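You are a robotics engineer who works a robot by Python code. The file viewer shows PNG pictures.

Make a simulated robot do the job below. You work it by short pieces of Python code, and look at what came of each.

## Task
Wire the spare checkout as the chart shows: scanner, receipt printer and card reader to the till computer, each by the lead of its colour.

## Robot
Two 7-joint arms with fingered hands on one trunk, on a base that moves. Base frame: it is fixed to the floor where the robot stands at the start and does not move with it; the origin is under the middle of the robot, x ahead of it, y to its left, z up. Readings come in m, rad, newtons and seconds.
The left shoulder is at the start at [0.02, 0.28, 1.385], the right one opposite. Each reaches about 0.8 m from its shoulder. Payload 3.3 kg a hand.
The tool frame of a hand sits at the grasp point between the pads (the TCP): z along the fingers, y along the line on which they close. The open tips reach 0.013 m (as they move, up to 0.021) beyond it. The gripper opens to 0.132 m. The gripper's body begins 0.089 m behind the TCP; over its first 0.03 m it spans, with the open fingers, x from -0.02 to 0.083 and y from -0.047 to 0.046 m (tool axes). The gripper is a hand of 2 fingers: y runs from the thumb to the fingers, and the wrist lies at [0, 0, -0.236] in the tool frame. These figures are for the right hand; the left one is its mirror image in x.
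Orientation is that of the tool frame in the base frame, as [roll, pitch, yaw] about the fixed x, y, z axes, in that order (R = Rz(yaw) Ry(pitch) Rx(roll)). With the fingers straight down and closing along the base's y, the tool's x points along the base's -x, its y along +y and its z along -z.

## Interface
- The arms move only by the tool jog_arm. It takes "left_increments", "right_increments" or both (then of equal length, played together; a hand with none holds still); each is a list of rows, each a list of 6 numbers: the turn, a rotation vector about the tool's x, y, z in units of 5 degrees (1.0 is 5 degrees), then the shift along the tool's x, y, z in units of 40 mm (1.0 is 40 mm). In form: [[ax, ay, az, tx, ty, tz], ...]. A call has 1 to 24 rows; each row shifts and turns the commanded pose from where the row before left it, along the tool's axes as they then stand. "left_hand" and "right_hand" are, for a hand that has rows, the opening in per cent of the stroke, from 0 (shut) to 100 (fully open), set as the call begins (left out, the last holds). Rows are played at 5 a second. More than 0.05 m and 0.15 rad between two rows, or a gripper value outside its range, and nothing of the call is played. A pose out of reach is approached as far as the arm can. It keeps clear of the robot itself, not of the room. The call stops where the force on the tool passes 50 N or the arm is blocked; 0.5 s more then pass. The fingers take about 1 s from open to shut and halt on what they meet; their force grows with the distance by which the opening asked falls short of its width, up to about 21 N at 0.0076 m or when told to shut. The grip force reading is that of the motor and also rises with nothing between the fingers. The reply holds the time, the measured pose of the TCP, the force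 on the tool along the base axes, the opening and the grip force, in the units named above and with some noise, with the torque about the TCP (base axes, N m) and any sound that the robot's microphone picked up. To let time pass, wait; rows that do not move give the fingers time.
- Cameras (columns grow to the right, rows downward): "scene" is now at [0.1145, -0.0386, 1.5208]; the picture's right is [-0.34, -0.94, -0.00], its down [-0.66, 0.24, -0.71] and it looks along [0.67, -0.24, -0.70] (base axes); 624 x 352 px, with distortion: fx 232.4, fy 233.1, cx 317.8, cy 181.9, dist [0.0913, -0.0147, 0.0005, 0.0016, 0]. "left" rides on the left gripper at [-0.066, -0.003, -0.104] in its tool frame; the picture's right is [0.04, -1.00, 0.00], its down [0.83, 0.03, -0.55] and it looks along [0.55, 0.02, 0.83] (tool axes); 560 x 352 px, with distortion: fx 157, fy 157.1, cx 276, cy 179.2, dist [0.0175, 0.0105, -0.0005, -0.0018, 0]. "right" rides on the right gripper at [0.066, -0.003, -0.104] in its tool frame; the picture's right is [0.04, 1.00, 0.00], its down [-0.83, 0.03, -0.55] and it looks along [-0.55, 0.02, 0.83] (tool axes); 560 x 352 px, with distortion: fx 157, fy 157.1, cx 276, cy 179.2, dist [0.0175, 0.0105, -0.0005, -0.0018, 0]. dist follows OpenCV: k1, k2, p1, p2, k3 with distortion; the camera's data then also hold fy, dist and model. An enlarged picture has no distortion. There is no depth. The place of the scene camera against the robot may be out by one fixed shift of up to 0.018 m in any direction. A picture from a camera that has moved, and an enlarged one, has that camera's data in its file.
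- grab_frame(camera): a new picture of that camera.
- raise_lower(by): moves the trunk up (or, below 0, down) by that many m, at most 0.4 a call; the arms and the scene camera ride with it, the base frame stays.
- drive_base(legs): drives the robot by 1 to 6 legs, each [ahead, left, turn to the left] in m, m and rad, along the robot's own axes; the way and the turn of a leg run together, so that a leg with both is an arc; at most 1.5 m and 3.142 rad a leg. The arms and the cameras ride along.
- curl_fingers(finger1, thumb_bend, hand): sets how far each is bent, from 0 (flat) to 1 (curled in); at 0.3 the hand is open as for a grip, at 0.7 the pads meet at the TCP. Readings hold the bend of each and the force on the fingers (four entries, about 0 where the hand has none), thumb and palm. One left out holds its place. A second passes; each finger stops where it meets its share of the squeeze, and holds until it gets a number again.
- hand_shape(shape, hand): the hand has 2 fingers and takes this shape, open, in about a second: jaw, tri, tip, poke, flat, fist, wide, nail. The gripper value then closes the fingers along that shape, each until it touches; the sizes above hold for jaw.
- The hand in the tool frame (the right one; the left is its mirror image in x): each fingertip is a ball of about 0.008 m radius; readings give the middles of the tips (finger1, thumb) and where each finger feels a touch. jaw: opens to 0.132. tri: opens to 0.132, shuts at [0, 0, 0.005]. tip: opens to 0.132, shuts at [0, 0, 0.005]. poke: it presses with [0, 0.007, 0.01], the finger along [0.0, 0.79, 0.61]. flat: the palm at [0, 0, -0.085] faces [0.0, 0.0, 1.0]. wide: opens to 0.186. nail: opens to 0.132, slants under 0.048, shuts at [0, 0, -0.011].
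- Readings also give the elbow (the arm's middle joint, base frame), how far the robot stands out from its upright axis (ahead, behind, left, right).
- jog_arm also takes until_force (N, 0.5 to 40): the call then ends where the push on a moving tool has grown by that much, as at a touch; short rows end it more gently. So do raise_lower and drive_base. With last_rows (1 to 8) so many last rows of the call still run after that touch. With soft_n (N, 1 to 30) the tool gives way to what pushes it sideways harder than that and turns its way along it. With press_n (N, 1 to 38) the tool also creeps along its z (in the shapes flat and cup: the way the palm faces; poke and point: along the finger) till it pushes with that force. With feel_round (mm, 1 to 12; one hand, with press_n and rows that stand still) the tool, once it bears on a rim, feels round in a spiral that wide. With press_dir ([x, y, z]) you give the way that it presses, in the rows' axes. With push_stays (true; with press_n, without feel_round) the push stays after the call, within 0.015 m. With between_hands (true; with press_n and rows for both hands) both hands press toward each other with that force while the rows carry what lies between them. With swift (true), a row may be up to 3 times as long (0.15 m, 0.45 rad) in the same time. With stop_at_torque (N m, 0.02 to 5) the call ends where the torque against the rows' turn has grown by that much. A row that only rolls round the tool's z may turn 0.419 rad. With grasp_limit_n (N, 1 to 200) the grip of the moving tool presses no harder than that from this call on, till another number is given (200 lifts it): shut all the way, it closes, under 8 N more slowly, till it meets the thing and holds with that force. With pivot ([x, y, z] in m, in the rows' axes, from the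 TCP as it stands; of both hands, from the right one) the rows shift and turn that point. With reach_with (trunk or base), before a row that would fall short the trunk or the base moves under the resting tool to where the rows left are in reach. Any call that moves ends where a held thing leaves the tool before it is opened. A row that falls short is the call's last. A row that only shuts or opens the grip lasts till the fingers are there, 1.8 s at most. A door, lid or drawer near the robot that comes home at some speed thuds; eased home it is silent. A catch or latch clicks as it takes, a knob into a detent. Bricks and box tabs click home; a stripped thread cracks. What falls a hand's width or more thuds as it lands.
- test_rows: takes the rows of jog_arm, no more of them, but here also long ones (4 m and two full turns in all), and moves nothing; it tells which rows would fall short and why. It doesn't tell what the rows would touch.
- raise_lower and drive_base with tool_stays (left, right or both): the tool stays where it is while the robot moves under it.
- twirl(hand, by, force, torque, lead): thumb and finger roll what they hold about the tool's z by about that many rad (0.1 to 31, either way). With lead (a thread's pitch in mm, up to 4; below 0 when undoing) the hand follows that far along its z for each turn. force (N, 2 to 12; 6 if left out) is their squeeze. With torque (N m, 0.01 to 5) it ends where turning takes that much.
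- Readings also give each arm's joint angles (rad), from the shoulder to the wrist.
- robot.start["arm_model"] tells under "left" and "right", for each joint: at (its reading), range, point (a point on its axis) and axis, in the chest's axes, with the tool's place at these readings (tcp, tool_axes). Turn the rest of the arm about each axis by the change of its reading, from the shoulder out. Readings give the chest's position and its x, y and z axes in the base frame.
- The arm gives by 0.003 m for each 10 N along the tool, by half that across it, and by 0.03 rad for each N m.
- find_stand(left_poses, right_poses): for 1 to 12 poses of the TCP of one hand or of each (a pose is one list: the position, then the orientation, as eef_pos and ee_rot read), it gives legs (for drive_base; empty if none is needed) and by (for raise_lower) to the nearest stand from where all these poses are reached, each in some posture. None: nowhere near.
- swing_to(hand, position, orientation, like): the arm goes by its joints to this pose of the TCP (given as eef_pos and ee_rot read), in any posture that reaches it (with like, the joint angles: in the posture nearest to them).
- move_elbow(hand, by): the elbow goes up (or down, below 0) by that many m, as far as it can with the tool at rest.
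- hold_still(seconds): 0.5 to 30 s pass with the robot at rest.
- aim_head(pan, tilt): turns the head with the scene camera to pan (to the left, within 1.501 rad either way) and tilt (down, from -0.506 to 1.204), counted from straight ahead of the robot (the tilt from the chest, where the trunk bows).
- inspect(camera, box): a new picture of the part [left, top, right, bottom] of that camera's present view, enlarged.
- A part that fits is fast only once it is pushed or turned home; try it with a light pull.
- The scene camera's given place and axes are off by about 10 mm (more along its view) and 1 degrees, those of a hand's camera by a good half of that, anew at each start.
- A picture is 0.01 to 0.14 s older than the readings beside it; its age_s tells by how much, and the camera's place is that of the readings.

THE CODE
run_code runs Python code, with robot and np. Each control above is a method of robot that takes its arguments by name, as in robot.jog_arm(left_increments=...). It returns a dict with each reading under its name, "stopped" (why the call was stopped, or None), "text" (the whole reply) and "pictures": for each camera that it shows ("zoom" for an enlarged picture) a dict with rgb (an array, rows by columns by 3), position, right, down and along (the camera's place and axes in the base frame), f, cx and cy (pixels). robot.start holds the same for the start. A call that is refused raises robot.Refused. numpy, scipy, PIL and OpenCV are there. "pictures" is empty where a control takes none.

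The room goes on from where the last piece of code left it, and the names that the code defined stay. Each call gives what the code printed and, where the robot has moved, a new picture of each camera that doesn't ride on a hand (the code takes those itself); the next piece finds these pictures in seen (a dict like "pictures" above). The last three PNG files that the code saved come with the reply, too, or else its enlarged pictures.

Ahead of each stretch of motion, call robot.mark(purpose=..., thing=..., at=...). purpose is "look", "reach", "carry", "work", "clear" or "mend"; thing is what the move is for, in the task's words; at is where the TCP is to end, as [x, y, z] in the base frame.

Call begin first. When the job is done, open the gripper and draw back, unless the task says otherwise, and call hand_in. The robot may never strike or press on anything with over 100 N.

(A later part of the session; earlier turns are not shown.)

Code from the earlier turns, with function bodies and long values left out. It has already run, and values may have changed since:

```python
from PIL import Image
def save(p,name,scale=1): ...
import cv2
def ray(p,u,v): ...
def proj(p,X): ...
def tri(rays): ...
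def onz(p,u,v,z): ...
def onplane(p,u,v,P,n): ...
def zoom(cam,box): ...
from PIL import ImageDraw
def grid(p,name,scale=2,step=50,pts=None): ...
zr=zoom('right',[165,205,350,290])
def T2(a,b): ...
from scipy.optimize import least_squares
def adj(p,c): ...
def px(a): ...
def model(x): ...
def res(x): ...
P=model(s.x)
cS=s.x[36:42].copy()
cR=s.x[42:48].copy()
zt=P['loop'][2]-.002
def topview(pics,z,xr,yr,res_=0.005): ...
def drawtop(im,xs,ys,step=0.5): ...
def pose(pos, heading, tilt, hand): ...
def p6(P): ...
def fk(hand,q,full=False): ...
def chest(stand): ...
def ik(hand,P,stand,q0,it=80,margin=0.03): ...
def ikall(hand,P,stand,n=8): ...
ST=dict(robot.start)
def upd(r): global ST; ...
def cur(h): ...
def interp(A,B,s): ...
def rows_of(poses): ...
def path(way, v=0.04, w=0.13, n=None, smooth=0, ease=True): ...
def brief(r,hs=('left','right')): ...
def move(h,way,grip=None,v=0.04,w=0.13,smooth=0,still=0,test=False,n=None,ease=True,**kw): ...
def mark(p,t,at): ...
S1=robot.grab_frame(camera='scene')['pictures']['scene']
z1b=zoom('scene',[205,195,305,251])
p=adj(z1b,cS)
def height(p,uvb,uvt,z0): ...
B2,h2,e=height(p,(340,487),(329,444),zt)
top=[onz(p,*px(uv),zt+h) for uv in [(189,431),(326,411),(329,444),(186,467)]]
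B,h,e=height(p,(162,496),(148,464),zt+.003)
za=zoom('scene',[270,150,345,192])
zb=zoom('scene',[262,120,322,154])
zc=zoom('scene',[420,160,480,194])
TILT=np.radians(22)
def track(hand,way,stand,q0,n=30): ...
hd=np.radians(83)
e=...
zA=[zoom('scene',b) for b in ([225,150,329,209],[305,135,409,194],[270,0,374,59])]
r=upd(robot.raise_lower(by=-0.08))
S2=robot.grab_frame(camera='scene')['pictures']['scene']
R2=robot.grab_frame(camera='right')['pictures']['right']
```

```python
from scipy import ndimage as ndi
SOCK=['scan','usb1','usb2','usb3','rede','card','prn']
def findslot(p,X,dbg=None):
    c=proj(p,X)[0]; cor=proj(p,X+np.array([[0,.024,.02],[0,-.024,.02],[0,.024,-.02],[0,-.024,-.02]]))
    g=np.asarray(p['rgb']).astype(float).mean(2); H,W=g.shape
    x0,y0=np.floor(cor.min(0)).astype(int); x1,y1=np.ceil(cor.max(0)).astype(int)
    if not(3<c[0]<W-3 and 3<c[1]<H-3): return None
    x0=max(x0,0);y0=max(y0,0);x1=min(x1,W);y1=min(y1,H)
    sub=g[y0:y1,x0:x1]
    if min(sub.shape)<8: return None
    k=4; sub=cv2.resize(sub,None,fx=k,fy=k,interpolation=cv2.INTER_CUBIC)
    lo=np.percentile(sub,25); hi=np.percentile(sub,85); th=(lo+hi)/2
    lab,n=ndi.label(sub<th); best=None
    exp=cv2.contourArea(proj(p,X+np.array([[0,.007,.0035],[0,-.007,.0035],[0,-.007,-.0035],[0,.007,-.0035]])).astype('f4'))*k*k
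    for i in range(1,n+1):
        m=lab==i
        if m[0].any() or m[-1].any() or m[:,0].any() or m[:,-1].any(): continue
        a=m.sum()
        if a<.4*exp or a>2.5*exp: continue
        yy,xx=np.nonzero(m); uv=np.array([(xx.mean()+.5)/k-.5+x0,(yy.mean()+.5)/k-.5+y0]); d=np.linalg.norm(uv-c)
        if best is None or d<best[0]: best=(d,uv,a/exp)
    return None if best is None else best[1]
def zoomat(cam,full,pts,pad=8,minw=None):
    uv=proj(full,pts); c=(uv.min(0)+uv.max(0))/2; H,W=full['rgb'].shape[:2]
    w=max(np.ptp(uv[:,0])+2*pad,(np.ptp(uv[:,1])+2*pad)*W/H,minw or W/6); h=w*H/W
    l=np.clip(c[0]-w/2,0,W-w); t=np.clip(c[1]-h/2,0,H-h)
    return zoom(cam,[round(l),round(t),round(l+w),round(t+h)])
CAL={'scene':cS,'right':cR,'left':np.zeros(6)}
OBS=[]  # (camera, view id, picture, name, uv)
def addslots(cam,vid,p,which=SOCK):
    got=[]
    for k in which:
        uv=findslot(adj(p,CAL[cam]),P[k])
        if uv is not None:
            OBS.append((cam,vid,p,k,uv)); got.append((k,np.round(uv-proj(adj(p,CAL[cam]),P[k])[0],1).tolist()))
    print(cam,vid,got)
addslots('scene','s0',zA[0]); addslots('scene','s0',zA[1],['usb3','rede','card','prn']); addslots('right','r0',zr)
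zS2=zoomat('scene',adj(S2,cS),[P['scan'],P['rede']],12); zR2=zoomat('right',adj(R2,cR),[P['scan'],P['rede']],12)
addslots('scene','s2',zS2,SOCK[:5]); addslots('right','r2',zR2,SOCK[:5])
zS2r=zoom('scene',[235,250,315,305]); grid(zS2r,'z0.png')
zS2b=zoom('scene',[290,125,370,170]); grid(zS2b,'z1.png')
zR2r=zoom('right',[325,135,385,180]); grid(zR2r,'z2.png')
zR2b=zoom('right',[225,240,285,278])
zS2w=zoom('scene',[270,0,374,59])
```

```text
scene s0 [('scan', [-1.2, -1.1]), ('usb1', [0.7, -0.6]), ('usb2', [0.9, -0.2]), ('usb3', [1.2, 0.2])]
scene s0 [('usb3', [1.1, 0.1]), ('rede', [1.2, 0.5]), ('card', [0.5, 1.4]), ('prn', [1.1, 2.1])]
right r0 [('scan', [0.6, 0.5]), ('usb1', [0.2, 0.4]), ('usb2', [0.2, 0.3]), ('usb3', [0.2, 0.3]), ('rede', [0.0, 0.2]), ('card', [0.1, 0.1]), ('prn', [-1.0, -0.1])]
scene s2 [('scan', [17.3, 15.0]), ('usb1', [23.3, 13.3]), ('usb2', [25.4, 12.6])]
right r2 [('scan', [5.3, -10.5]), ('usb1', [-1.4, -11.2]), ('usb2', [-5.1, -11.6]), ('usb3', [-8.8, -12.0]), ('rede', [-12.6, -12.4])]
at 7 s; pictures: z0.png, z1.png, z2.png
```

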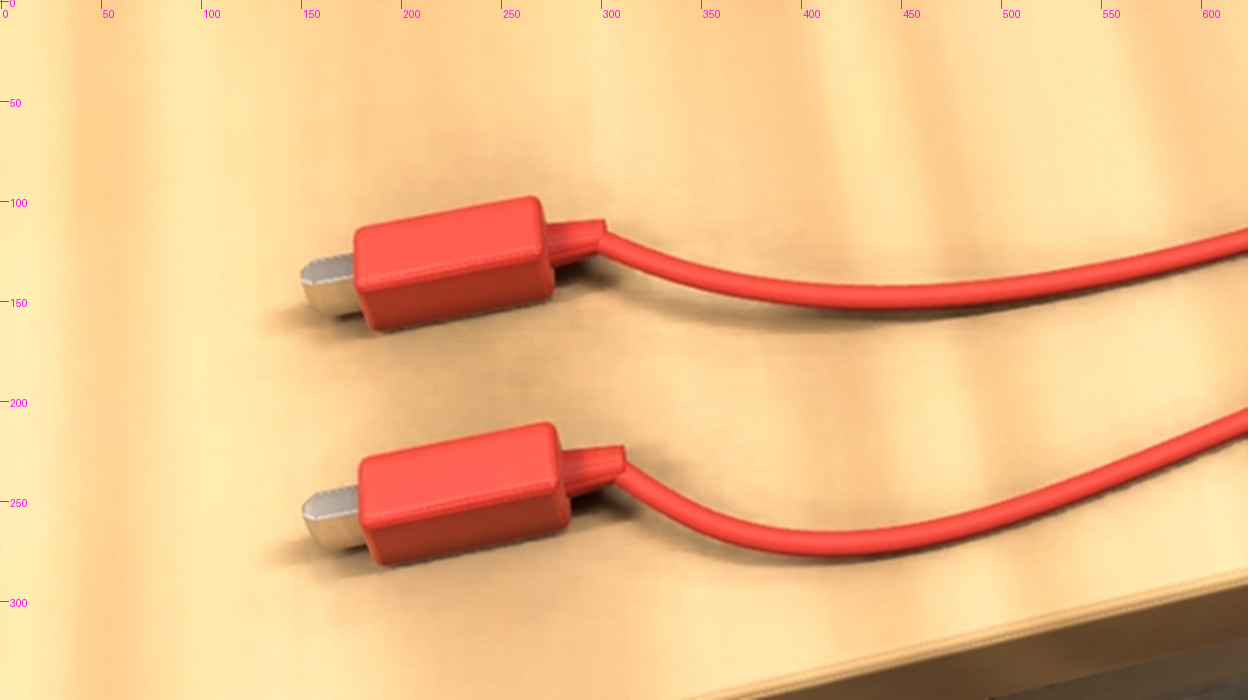

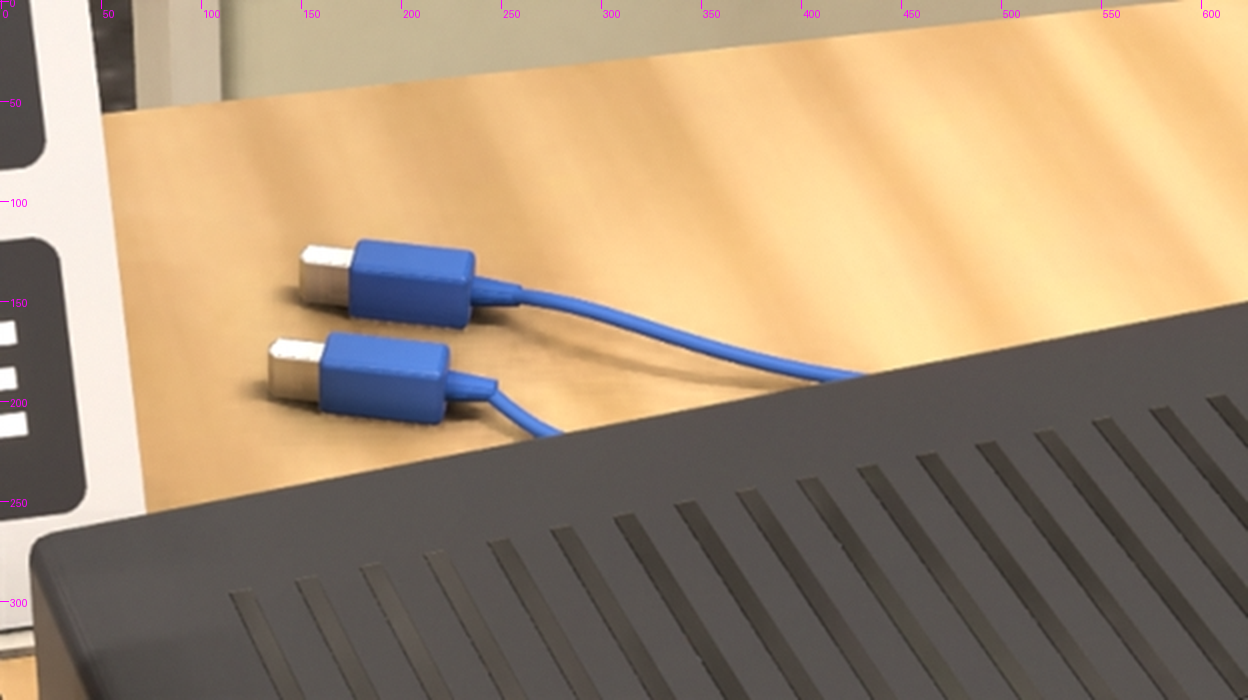

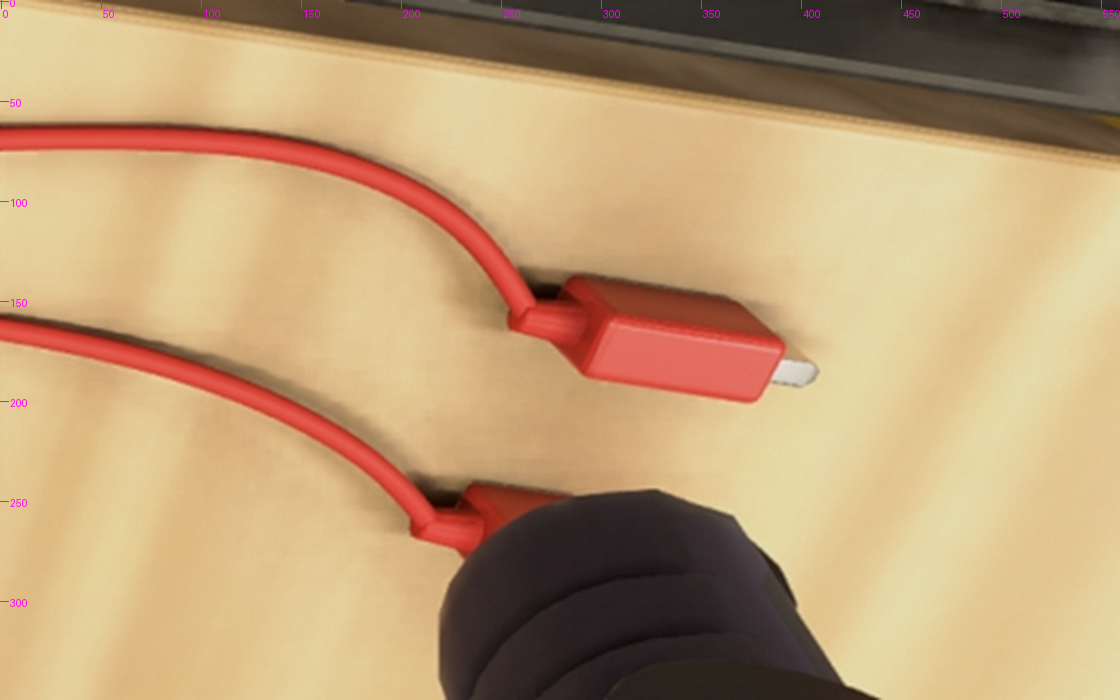

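```python
def addpt(cam,vid,p,k,disp): OBS.append((cam,vid,p,k,px(disp)))
# red near plug: top face corners (front-far, rear-far, rear-near, front-near), bottom near corners; boot ends
for k,a,b,c in [('r2ff',(190,431),(361,459),(755,402)),('r2rf',(326,411),(553,422),(583,377)),('r2rn',(329,443),(560,490),(612,318)),('r2fn',(187,465),(362,527),(785,346)),('r2bf',(204,507),(380,565),(740,301)),('r2br',(340,487),(569,527),(575,275)),('r2boot',(378,441),(624,460),(517,319))]:
    addpt('scene','s0',z1b,k,a); addpt('scene','s2',zS2r,k,b); addpt('right','r2',zR2r,k,c)
addpt('scene','s0',z1b,'r1boot',(384,309)); addpt('scene','s2',zS2r,'r1boot',(605,233)); addpt('right','r2',zR2r,'r1boot',(417,527))
addpt('scene','s0',zb,'b1boot',(577,288)); addpt('scene','s2',zS2b,'b1boot',(521,295))
FREE={}
def bundle(verbose=True,sv=(.0012,.0015)):
    global P
    names=sorted(set(o[3] for o in OBS)-set(SOCK)); vids=sorted(set((o[0],o[1]) for o in OBS)); cams=['scene','right','left']
    init=[]
    for k in names:
        init+=list(tri([ray(adj(o[2],CAL[o[0]]),*o[4]) for o in OBS if o[3]==k])[0])
    x0=np.r_[0,P['usb1'][0],P['usb1'][2],[P[k][1] for k in SOCK],np.concatenate([CAL[c] for c in cams]),np.zeros(6*len(vids)),init]
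    def unpack(x):
        Q={k:np.array([x[1]-np.tan(x[0])*(x[3+i]+.1),x[3+i],x[2]]) for i,k in enumerate(SOCK)}
        C={c:x[10+6*i:16+6*i] for i,c in enumerate(cams)}; V={v:x[28+6*i:34+6*i] for i,v in enumerate(vids)}
        o=28+6*len(vids)
        for i,k in enumerate(names): Q[k]=x[o+3*i:o+3*i+3]
        return Q,C,V
    def res(x):
        Q,C,V=unpack(x); r=[]; cache={}
        for cam,vid,p,k,uv in OBS:
            if id(p) not in cache: cache[id(p)]=adj(p,C[cam]+V[(cam,vid)])
            q=cache[id(p)]; D=Q[k]-q['position']; z=D@q['along']
            e=np.array([q['f']*(D@q['right'])/z+q['cx'],q['f']*(D@q['down'])/z+q['cy']])-uv if 'dist' not in q else proj(q,Q[k])[0]-uv
            r+=list(e/(np.hypot(.4,.0002*q['f']/z) if k in SOCK else np.hypot(.8,.0004*q['f']/z)))
        r+=list(C['scene'][:3]/.012)+list(C['scene'][3:]/.012)
        for c in cams[1:]: r+=list(C[c][:3]/.004)+list(C[c][3:]/.007)
        for v in vids: r+=list(V[v][:3]/(sv[0] if v[0]=='scene' else .0005))+list(V[v][3:]/sv[1])
        return np.array(r)
    s=least_squares(res,x0,x_scale='jac'); Q,C,V=unpack(s.x); CAL.update(C); P.update(Q)
    global VIEW,PSI; VIEW=V; PSI=s.x[0]
    cov=np.linalg.inv(s.jac.T@s.jac); sd=np.sqrt(np.diag(cov))
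    if verbose:
        print('cost',round(s.cost,1),'n',len(OBS),'psi',s.x[0],'sd',sd[:5])
        for i,c in enumerate(cams): print(c,C[c],'sd',sd[10+6*i:16+6*i])
        for k in SOCK+names: print(k,Q[k])
bundle()
```

```text
cost 10.9 n 49 psi -0.004554934942329724 sd [0.0062 0.0045 0.0045 0.0044 0.0043]
scene [-0.0038  0.0049  0.0189  0.011   0.0033 -0.0227] sd [0.0044 0.0053 0.0042 0.006  0.0042 0.0045]
right [ 0.0001  0.     -0.0022 -0.0016  0.0082  0.0019] sd [0.0038 0.0038 0.0038 0.0041 0.0037 0.0042]
left [ 0.  0. -0. -0. -0.  0.] sd [0.004 0.004 0.004 0.007 0.007 0.007]
scan [0.7257 0.0109 0.9529]
usb1 [ 0.7252 -0.1055  0.9529]
usb2 [ 0.7248 -0.1716  0.9529]
usb3 [ 0.7245 -0.2378  0.9529]
rede [ 0.7242 -0.3039  0.9529]
card [ 0.7237 -0.4151  0.9529]
prn [ 0.7231 -0.5605  0.9529]
b1boot [ 1.052  -0.234   0.9101]
r1boot [0.6251 0.0453 0.9117]
r2bf [0.584  0.0916 0.905 ]
r2boot [0.5849 0.0503 0.9123]
r2br [0.5796 0.0611 0.9058]
r2ff [0.5951 0.0904 0.9204]
r2fn [0.5846 0.0916 0.9207]
r2rf [0.5912 0.0599 0.9204]
r2rn [0.5797 0.0603 0.922 ]
at 7 s; pictures: none, as the robot has not moved
```

```python
def cal(cam,p,vid=None): return adj(p,CAL[cam]+(VIEW.get((cam,vid),0) if vid else 0))
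zt=0.9035
S1c=cal('scene',S1,'s0'); S2c=cal('scene',S2,'s2')
for k,uv in dict(FL=(25,286),BL=(127,136),BR=(411,110),FR=(508,193)).items(): print(k,onz(S1c,*uv,zt))
for k,uv in dict(e1=(115,351),e2=(620,237),BL=(123,148)).items(): print(k,onz(S2c,*uv,zt))
print('switch',tri([ray(S1c,308.5,16),ray(S2c,330.5,8)]))
print('box corner',tri([ray(S1c,378,29),ray(S2c,406.5,21)]))
print('door floor',onz(S1c,65,191,0),onz(S2c,57,204,0),onz(S2c,80,200,0),'cab',onz(S2c,36,190,0),onz(S2c,0,230,0))
print('chart',onz(S2c,165,181,zt),onz(S2c,298,166,zt),tri([ray(S1c,131,75),ray(S2c,134,73)]),tri([ray(S1c,256,71),ray(S2c,290,69)]))
o,xs,ys=topview([S2c,S1c,cal('right',R2,'r2')],zt,(.4,1.3),(-1.0,.6),0.0013)
drawtop(o[0],xs,ys,.1).save('ta.png'); drawtop(o[2],xs,ys,.1).save('tb.png')
zS2g=zoom('scene',[480,150,580,225]); grid(zS2g,'z2.png')
```

```text
FL [0.5955 0.5125 0.9035]
BL [1.2386 0.4343 0.9035]
BR [ 1.0892 -0.9228  0.9035]
FR [ 0.4567 -0.8639  0.9035]
e1 [0.5775 0.3298 0.9035]
e2 [ 0.4496 -0.7894  0.9035]
BL [1.2428 0.447  0.9035]
switch (array([ 2.1449, -0.6772,  1.1529]), [np.float64(0.00328292590408183), np.float64(0.0032829259040818392)])
box corner (array([ 2.0562, -1.2243,  1.066 ]), [np.float64(0.0006019060418062363), np.float64(0.000601906041806182)])
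door floor [2.1403 1.4168 0.    ] [2.1299 1.4185 0.    ] [2.1263 1.289  0.    ] cab [2.343  1.6048 0.    ] [1.9749 1.6478 0.    ]
chart [1.0185 0.3016 0.9035] [ 0.9633 -0.1077  0.9035] (array([0.98  , 0.2273, 1.2265]), [np.float64(0.0007530154632969952), np.float64(0.0007530154632967995)]) (array([ 1.094 , -0.1315,  1.1751]), [np.float64(0.002383352520859345), np.float64(0.002383352520859326)])
at 7 s; pictures: ta.png, tb.png, z2.png
```

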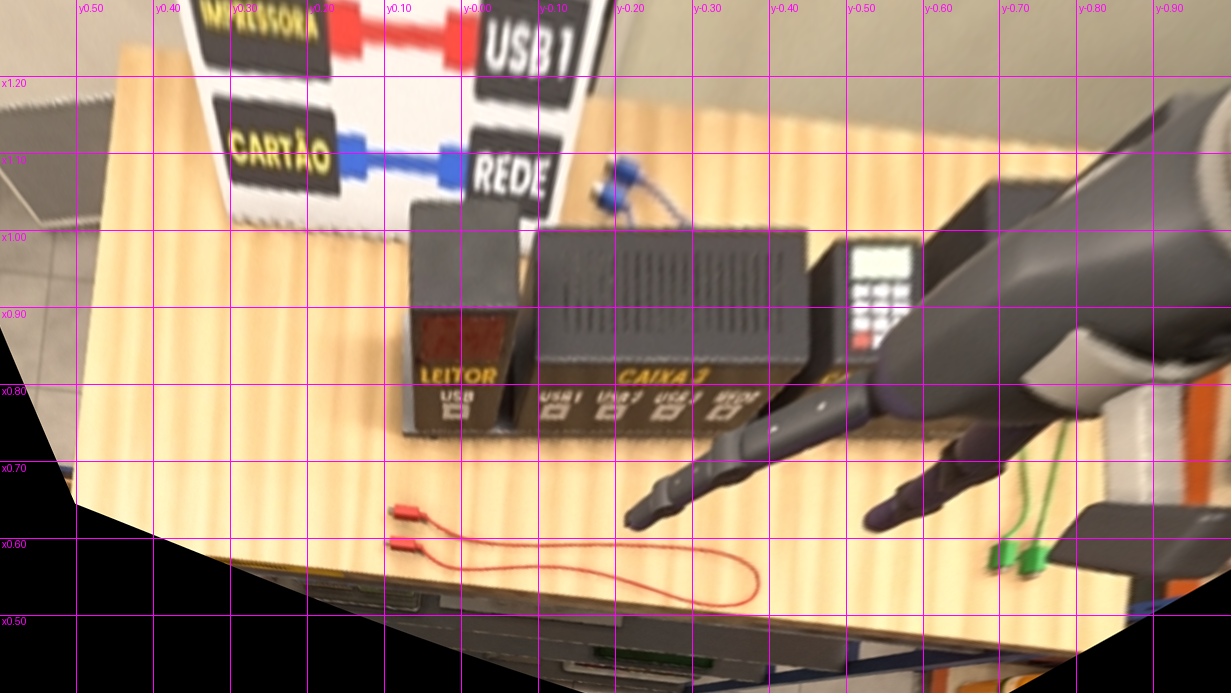

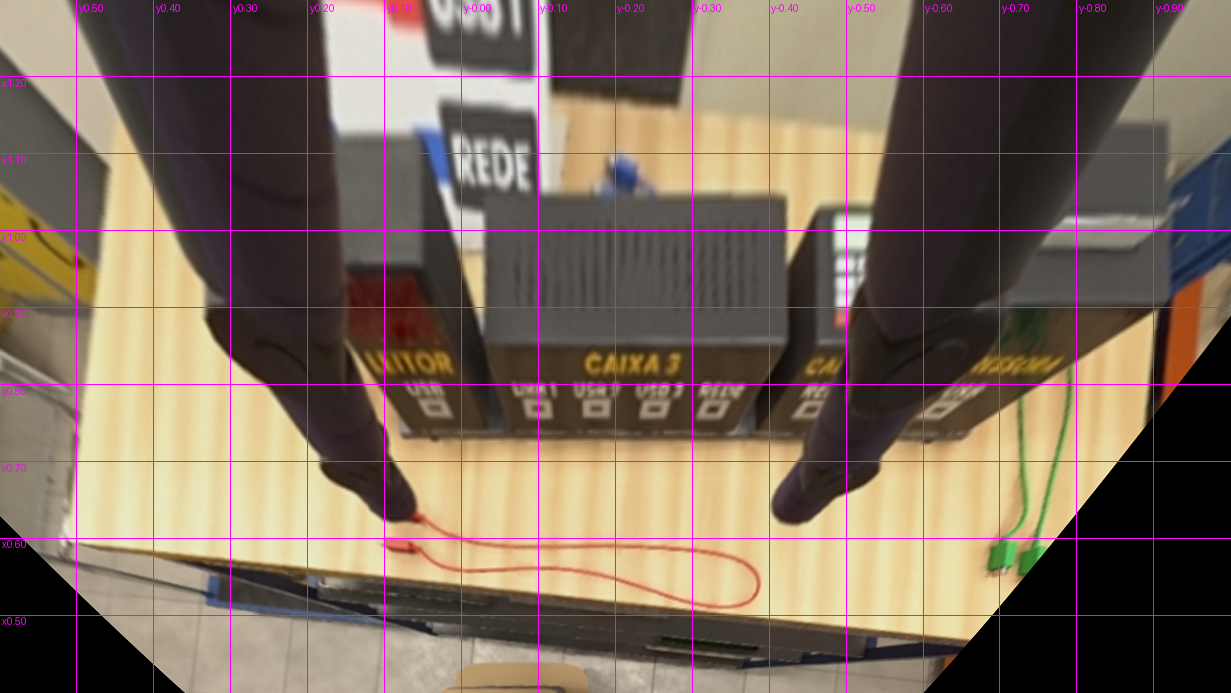

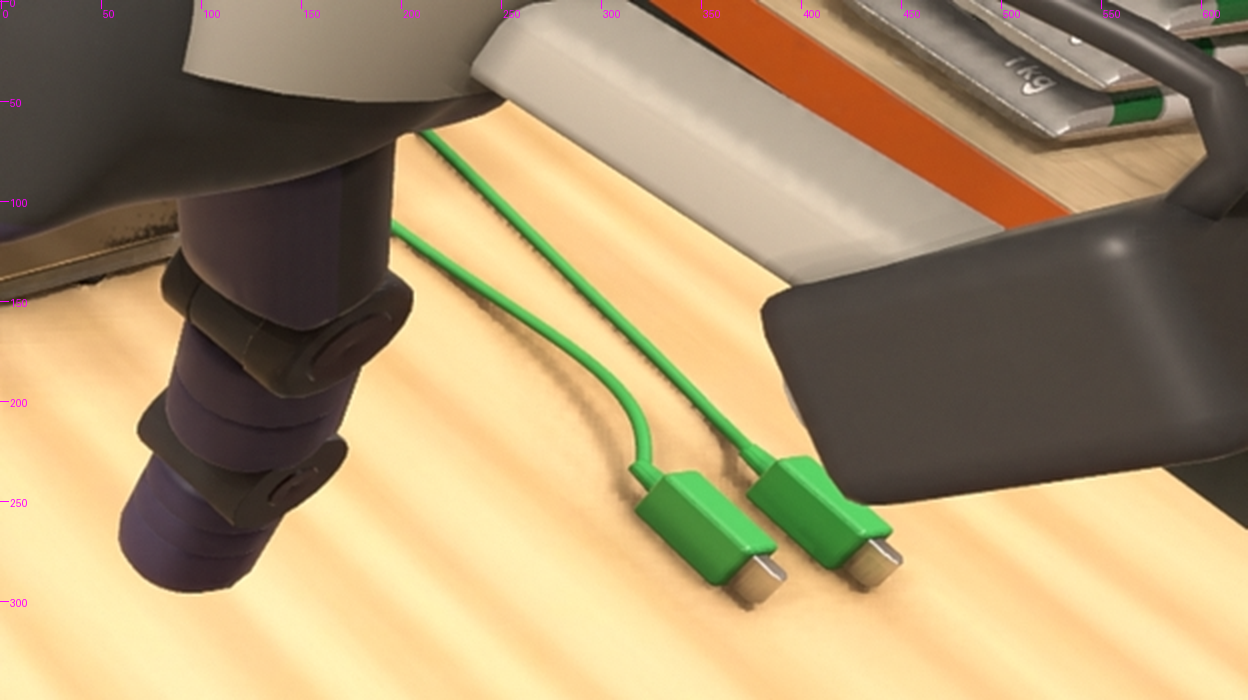

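```python
hd=np.radians(82.5); f=np.array([np.cos(hd),np.sin(hd),0])
r1=np.array([0.6285,0.071,zt+.008])
G=pose(r1,hd,TILT,'right'); pre=(G[0]-G[1][:,2]*0.055,G[1])
mid=interp(cur('right'),pre,.65); mid=(mid[0]+[-0.01,0,.02],mid[1])
move('right',[mid,pre],test=True,smooth=20)
mark('reach','red plug',pre[0])
r=move('right',[mid,pre],grip=29,smooth=20,still=1); brief(r,['right']); print(pre[0],r['right_fingertips'],r['right_bend'])
R3=robot.grab_frame(camera='right')['pictures']['right']; grid(R3,'r.png')
zR3=zoomat('right',cal('right',R3),[r1,P['r2ff'],P['r2boot'],P['r1boot']],14); grid(cal('right',zR3),'z0.png',pts=[P[k] for k in P if k[:2] in('r1','r2')])
S3=robot.grab_frame(camera='scene')['pictures']['scene']
zS3=zoomat('scene',cal('scene',S3),[r1,pre[0]+[0,0,.06],P['r2ff']],25); grid(zS3,'z1.png')
```

```text
13 rows: every row is in reach
right fingertips at the last pose, as now bent (base frame): [[0.551, 0.06, 0.959], [0.697, 0.041, 0.959]]
t 11.0 stopped None base [0.2354, 0.0812, -0.001] chest z 1.3038
right pos [0.6253, 0.0486, 0.9648] rot [-3.141, 0.382, -1.702] F [0.3, -0.5, -0.7] w 0.0382 gf 0.1 
   q [1.702, 0.222, -2.004, 1.669, -0.773, 0.073, 0.028] elbow [0.5448, -0.2402, 1.3303]
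  NOTE ["right joints allow a turn about the tool's z of: [3.316, -3.316]"]
[0.6258 0.0506 0.9625] [[0.0003, 0.0271, 0.0056], [0.0004, -0.0281, 0.005]] [0.58, 0.59]
at 11 s; pictures: scene, r.png, z0.png, z1.png
```

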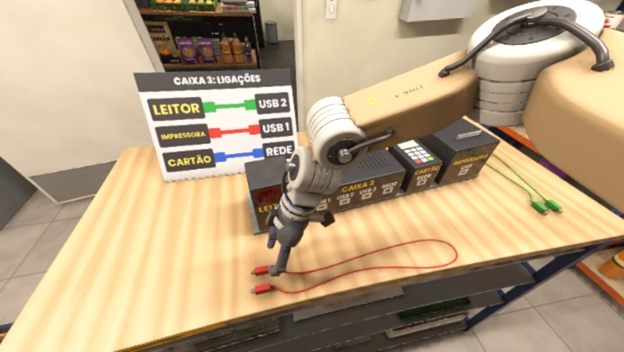

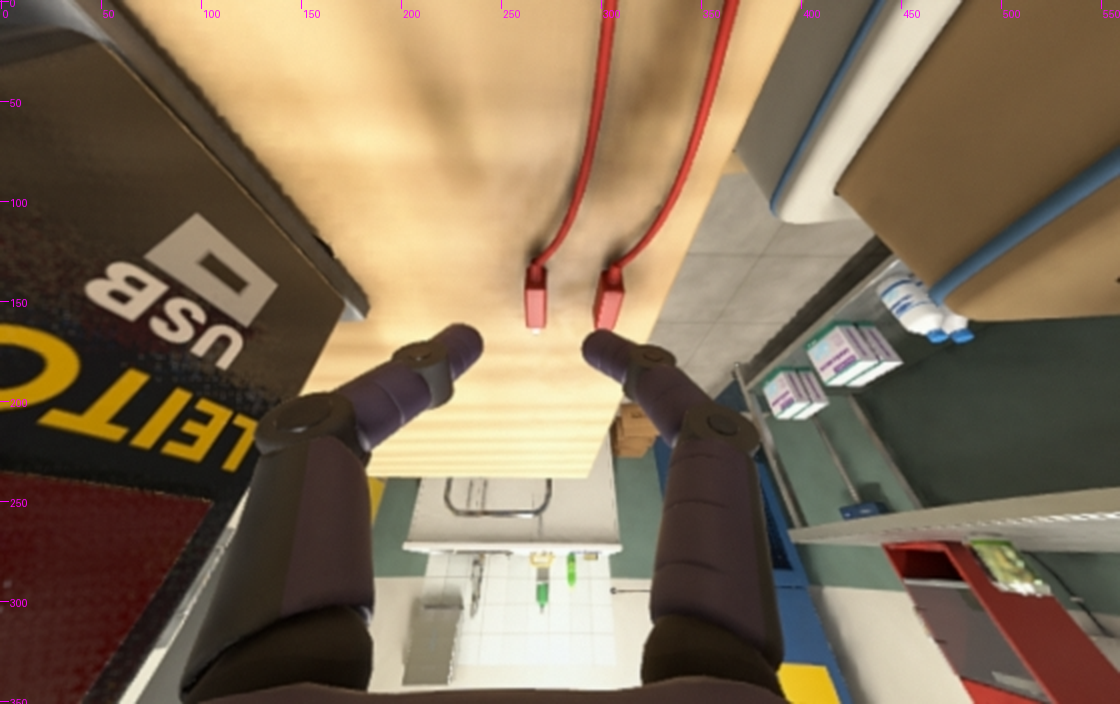

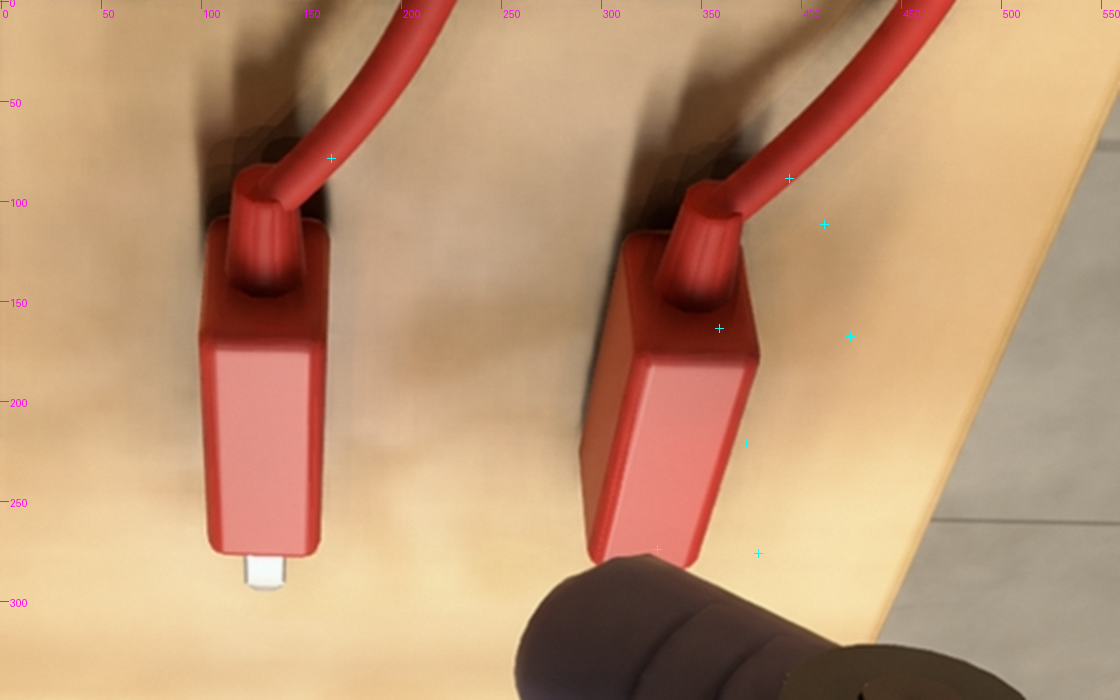

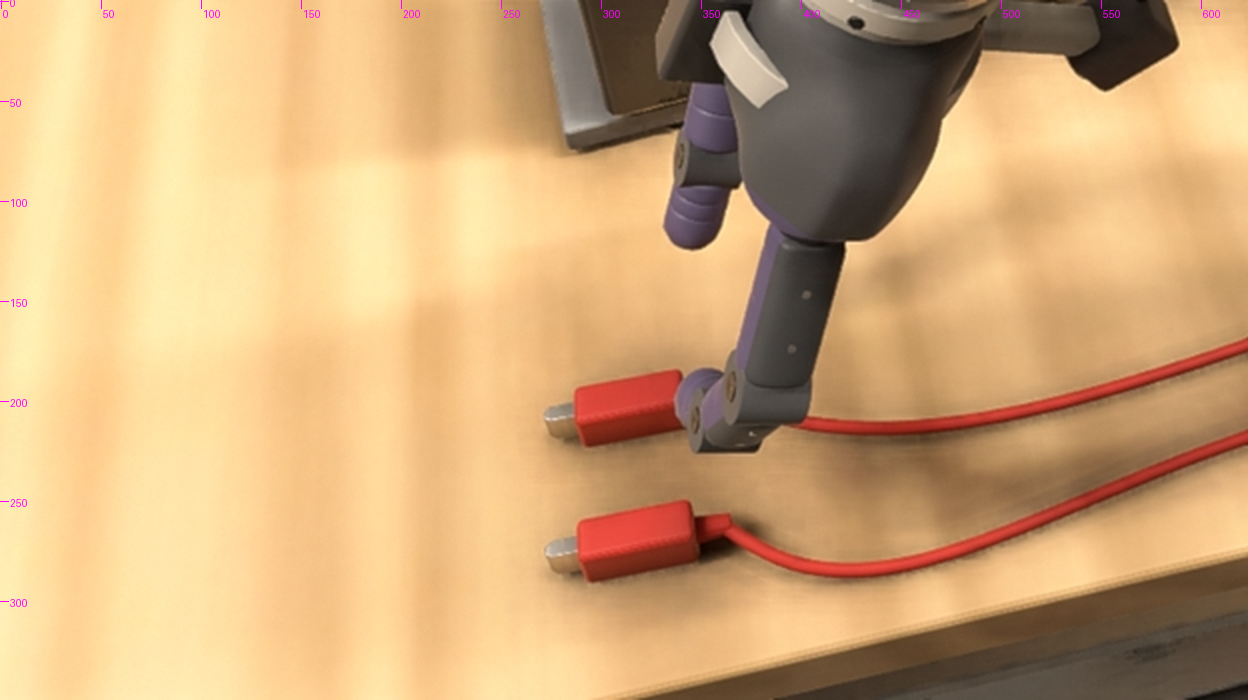

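```python
for k,a in [('r2boot',(716,200)),('r1boot',(264,184)),('r2rn',(756,358)),('r2rf',(640,356))]: addpt('right','r3',zR3,k,a)
zR3s=zoomat('right',cal('right',R3),[P['scan']],45); uv=findslot(cal('right',zR3s),P['scan']); print(uv)
if uv is not None: OBS.append(('right','r3',zR3s,'scan',uv))
grid(cal('right',zR3s),'z0.png',pts=[P['scan']])
def tipsW(h):
    p_,R_=cur(h); return [p_+R_@np.array(t) for t in ST[h+'_fingertips']]
def circles(p,name,balls,rad=.008,extra=None,scale=2):
    grid(p,name,scale,pts=extra); im=Image.open(name); d=ImageDraw.Draw(im)
    for b in balls:
        v=b-p['position']; v/=np.linalg.norm(v); a=np.cross(v,[0,0,1.]);a/=np.linalg.norm(a); c=np.cross(v,a)
        uv=(proj(p,[b+rad*(np.cos(t)*a+np.sin(t)*c) for t in np.linspace(0,2*np.pi,40)])+.5)*scale
        d.line([tuple(x) for x in uv],fill=(0,255,0))
    im.save(name)
bundle()
zR3t=zoomat('right',cal('right',R3),tipsW('right'),16); circles(cal('right',zR3t,'r3'),'z1.png',tipsW('right'))
circles(cal('scene',zS3),'z2.png',tipsW('right'))
```

```text
[238.3058 187.6059]
cost 15.0 n 54 psi -0.007401929994178367 sd [0.0056 0.0018 0.0039 0.0016 0.0017]
scene [-0.0087  0.0029  0.0189  0.0105  0.0034 -0.0208] sd [0.0027 0.0048 0.0025 0.0055 0.0041 0.0041]
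right [ 0.0039  0.0021 -0.0013 -0.0033  0.0093  0.0035] sd [0.0017 0.0028 0.0028 0.0026 0.0033 0.0039]
left [-0.  0. -0.  0.  0.  0.] sd [0.004 0.004 0.004 0.007 0.007 0.007]
scan [0.7286 0.0151 0.9544]
usb1 [ 0.7277 -0.1013  0.9544]
usb2 [ 0.7272 -0.1674  0.9544]
usb3 [ 0.7267 -0.2335  0.9544]
rede [ 0.7262 -0.2994  0.9544]
card [ 0.7254 -0.4105  0.9544]
prn [ 0.7243 -0.5555  0.9544]
b1boot [ 1.0537 -0.23    0.9117]
r1boot [0.6276 0.0495 0.9137]
r2bf [0.5871 0.096  0.9065]
r2boot [0.5876 0.0545 0.914 ]
r2br [0.5827 0.0656 0.9072]
r2ff [0.5982 0.0948 0.9219]
r2fn [0.5876 0.096  0.9221]
r2rf [0.5941 0.0643 0.9222]
r2rn [0.5834 0.0651 0.9226]
at 11 s; pictures: z0.png, z1.png, z2.png
```

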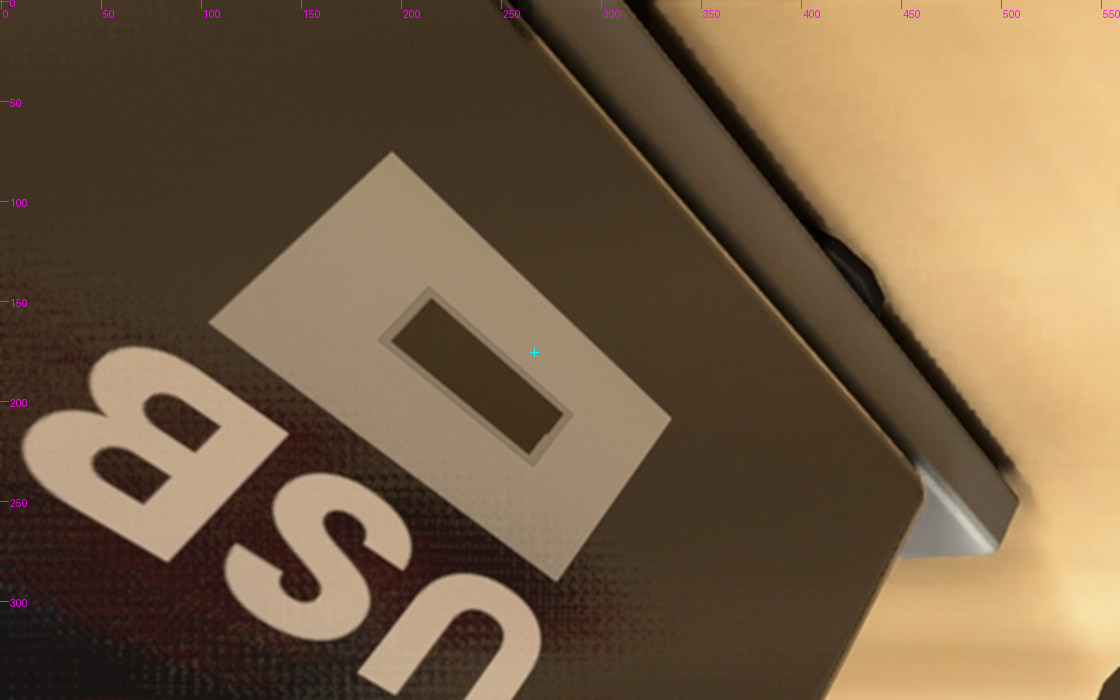

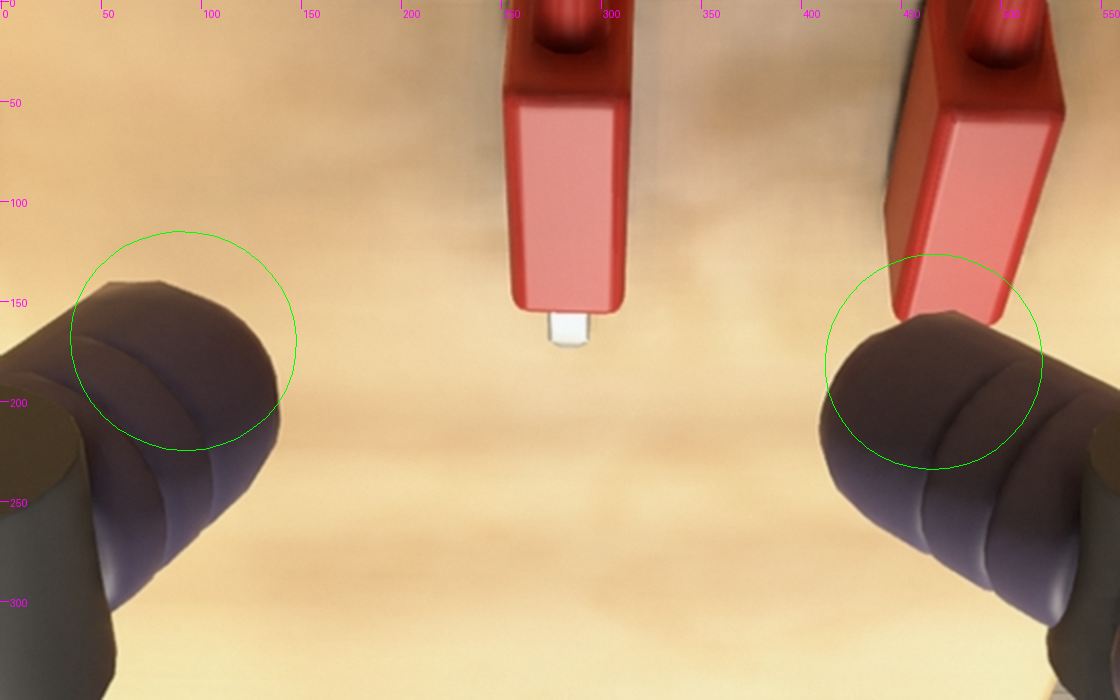

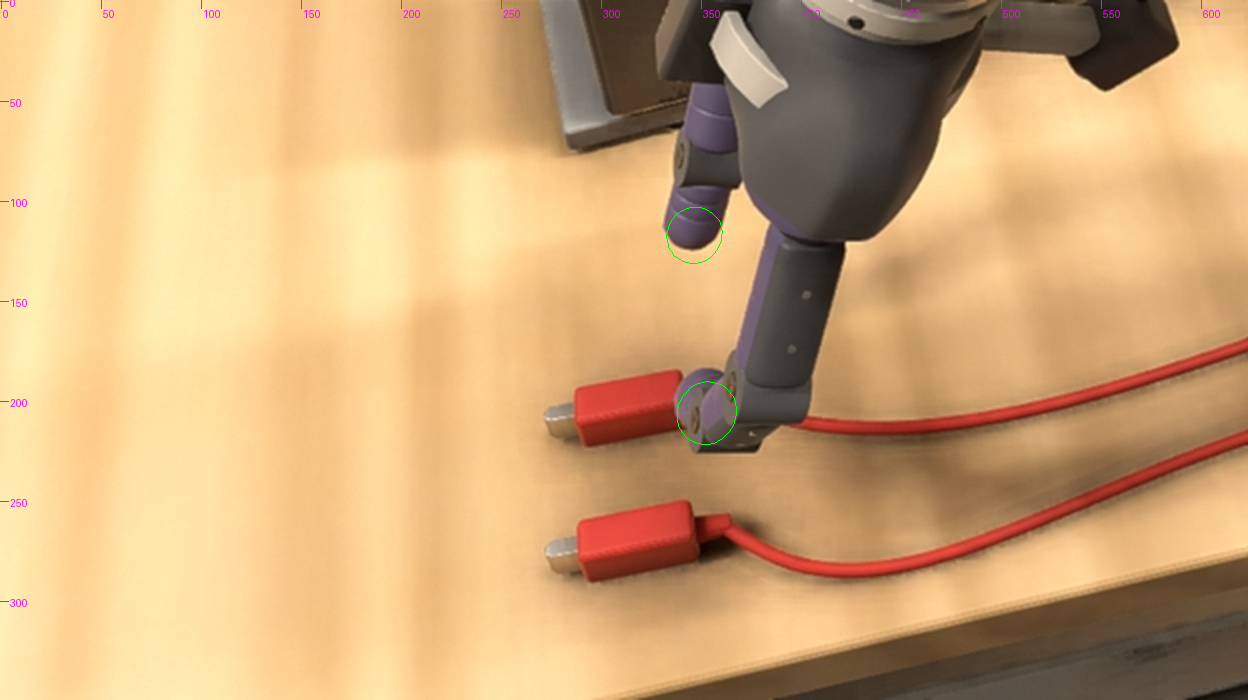

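```python
KN=[]  # (camera, view, picture, world point, uv, sigma m)
t=tipsW('right')
KN+=[('right','r3',zR3t,t[0],px((931,420)),.0006),('right','r3',zR3t,t[1],px((168,391)),.0006),('scene','s3',zS3,t[1],px((692,221)),.001),('scene','s3',zS3,t[0],px((706,398)),.001)]
addpt('scene','s3',zS3,'r2boot',(729,524)); addpt('scene','s3',zS3,'r2bf',(588,581)); addpt('scene','s3',zS3,'r2br',(696,560))
def bundle(verbose=True,sv=(.0012,.0015)):
    global VIEW,PSI
    names=sorted(set(o[3] for o in OBS)-set(SOCK)); vids=sorted(set((o[0],o[1]) for o in OBS+KN)); cams=['scene','right','left']
    init=[]
    for k in names: init+=list(P[k] if k in P else tri([ray(adj(o[2],CAL[o[0]]),*o[4]) for o in OBS if o[3]==k])[0])
    x0=np.r_[PSI,P['usb1'][0],P['usb1'][2],[P[k][1] for k in SOCK],np.concatenate([CAL[c] for c in cams]),np.concatenate([VIEW.get(v,np.zeros(6)) for v in vids]),init]
    def unpack(x):
        Q={k:np.array([x[1]-np.tan(x[0])*(x[3+i]+.1),x[3+i],x[2]]) for i,k in enumerate(SOCK)}
        C={c:x[10+6*i:16+6*i] for i,c in enumerate(cams)}; V={v:x[28+6*i:34+6*i] for i,v in enumerate(vids)}
        o=28+6*len(vids)
        for i,k in enumerate(names): Q[k]=x[o+3*i:o+3*i+3]
        return Q,C,V
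    base={id(o[2]):adj(o[2],np.zeros(6)) for o in OBS+KN}
    def res(x):
        Q,C,V=unpack(x); r=[]; cache={}
        def err(cam,vid,p,X,uv):
            if id(p) not in cache:
                b=base[id(p)]; A=np.stack([b['right'],b['down'],b['along']],1); c=C[cam]+V[(cam,vid)]
                cache[id(p)]=(b['position']+A@c[:3],A@cv2.Rodrigues(c[3:])[0])
            o,A=cache[id(p)]; D=(X-o)@A
            return np.array([p['f']*D[0]/D[2]+p['cx'],p['f']*D[1]/D[2]+p['cy']])-uv,p['f']/D[2]
        for cam,vid,p,k,uv in OBS:
            e,s_=err(cam,vid,p,Q[k],uv); r+=list(e/(np.hypot(.4,.0002*s_) if k in SOCK else np.hypot(.8,.0004*s_)))
        for cam,vid,p,X,uv,sg in KN:
            e,s_=err(cam,vid,p,X,uv); r+=list(e/(sg*s_))
        r+=list(C['scene'][:3]/.012)+list(C['scene'][3:]/.012)
        for c in cams[1:]: r+=list(C[c][:3]/.004)+list(C[c][3:]/.007)
        for v in vids: r+=list(V[v][:3]/(sv[0] if v[0]=='scene' else .0005))+list(V[v][3:]/sv[1])
        return np.array(r)
    s=least_squares(res,x0,x_scale='jac',max_nfev=8); Q,C,V=unpack(s.x); CAL.update(C); P.update(Q)
    VIEW=V; PSI=s.x[0]
    sd=np.sqrt(np.diag(np.linalg.inv(s.jac.T@s.jac)))
    print('cost',round(s.cost,1),'n',len(OBS),'psi',round(s.x[0],4),'sd',sd[:5])
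    if verbose:
        for i,c in enumerate(cams): print(c,C[c],'sd',sd[10+6*i:16+6*i])
        for k in SOCK+names: print(k,Q[k])
bundle()
p=cal('right',zR3,'r3'); ztop=P['r2rn'][2]
cs=np.array([onz(p,*px(uv),ztop) for uv in [(203,344),(326,344),(318,553),(211,551)]]); print(cs,cs.mean(0))
```

```text
cost 17.7 n 57 psi -0.0089 sd [0.0048 0.0011 0.0009 0.0008 0.0008]
scene [-0.0085  0.0076  0.021   0.0109  0.0032 -0.0197] sd [0.0023 0.0034 0.0015 0.0052 0.0036 0.0035]
right [ 0.0045 -0.0019  0.0022 -0.0035  0.0093  0.0045] sd [0.0008 0.0008 0.0009 0.0024 0.0024 0.0033]
left [ 0. -0.  0. -0. -0.  0.] sd [0.004 0.004 0.004 0.007 0.007 0.007]
scan [0.7283 0.0158 0.9487]
usb1 [ 0.7272 -0.1007  0.9487]
usb2 [ 0.7266 -0.167   0.9487]
usb3 [ 0.726  -0.2332  0.9487]
rede [ 0.7255 -0.2992  0.9487]
card [ 0.7245 -0.4105  0.9487]
prn [ 0.7232 -0.5555  0.9487]
b1boot [ 1.0539 -0.2299  0.9061]
r1boot [0.6271 0.0504 0.908 ]
r2bf [0.5865 0.097  0.9009]
r2boot [0.5869 0.0555 0.9082]
r2br [0.5821 0.0666 0.9014]
r2ff [0.5976 0.0959 0.9163]
r2fn [0.587  0.0971 0.9165]
r2rf [0.5935 0.0653 0.9165]
r2rn [0.5827 0.0661 0.9169]
[[0.6334 0.0604 0.9169]
 [0.6222 0.0614 0.9169]
 [0.6261 0.0906 0.9169]
 [0.6373 0.0894 0.9169]] [0.6297 0.0754 0.9169]
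at 11 s; pictures: none, as the robot has not moved
```

```python
zt=0.900
UP=np.array([0,0,1.])
def dirs(hd): return np.array([np.cos(hd),np.sin(hd),0]),np.array([-np.sin(hd),np.cos(hd),0])
def at_tips(mid,hd,hand,tilt=None):
    Q=pose(mid,hd,TILT if tilt is None else tilt,hand); return Q[0]-Q[1][:,2]*0.0053,Q[1]
hd=np.radians(82.3); f,l=dirs(hd); s_=-l   # tip it to its right (+x)
c=np.array([0.6297,0.0754,zt])
half=0.0271
st=c+s_*(half-0.016)+UP*0.013
A=at_tips(st+UP*0.022-f*.006,hd,'right'); B=at_tips(st,hd,'right'); C=at_tips(st+s_*0.018+UP*0.011,hd,'right')
mark('reach','red plug',B[0])
r=move('right',[A,B],v=0.016,smooth=5,still=1); brief(r,['right']); print(B[0])
zq=zoomat('right',cal('right',robot.grab_frame(camera='right')['pictures']['right']),tipsW('right'),22); circles(cal('right',zq),'z0.png',tipsW('right'))
```

```text
t 12.4 stopped None base [0.2354, 0.0812, -0.001] chest z 1.3038
right pos [0.6392, 0.0722, 0.9157] rot [3.139, 0.389, -1.703] F [-0.3, 0.1, 0.8] w 0.0382 gf 0.0 
   q [1.573, 0.11, -2.044, 1.45, -0.709, 0.079, -0.065] elbow [0.5427, -0.2115, 1.2898]
  NOTE ['right_touch: [[0.0028, 0.0451, -0.0028], -]', "right joints allow a turn about the tool's z of: [3.491, -3.142]"]
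[0.6404 0.0719 0.9179]
at 12 s; pictures: scene, z0.png
```

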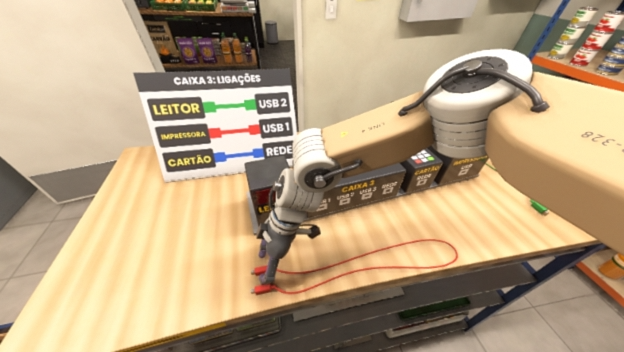

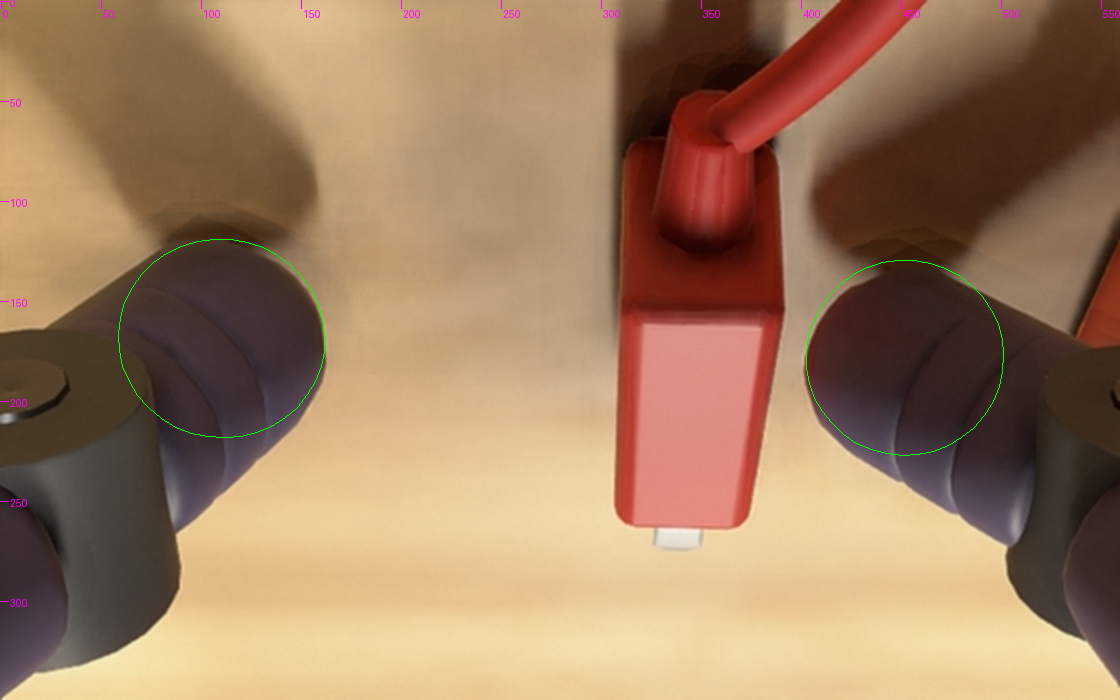

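```python
c0=cur('right'); C=(c0[0]+s_*0.019+UP*0.012,c0[1])
mark('work','red plug',C[0])
r=move('right',[C],n=4,ease=False,still=1); brief(r,['right']); print(C[0])
def handview(h,name='z0.png',pad=22,pts=None,extra=None):
    full=robot.grab_frame(camera=h)['pictures'][h]
    z=zoomat(h,cal(h,full),tipsW(h)+([] if pts is None else list(pts)),pad)
    if name: circles(cal(h,z),name,tipsW(h),extra=extra)
    return full,z
full,zq=handview('right',pad=30)
```

```text
t 13.5 stopped None base [0.2354, 0.0812, -0.001] chest z 1.3065
right pos [0.6579, 0.0702, 0.9296] rot [3.141, 0.39, -1.702] F [-0.6, -0.2, -0.7] w 0.0382 gf 0.0 
   q [1.606, 0.094, -2.066, 1.381, -0.698, 0.157, -0.08] elbow [0.5447, -0.203, 1.3024]
  NOTE ["right joints allow a turn about the tool's z of: [3.665, -3.142]"]
[0.658  0.0697 0.9277]
at 13 s; pictures: scene, z0.png
```

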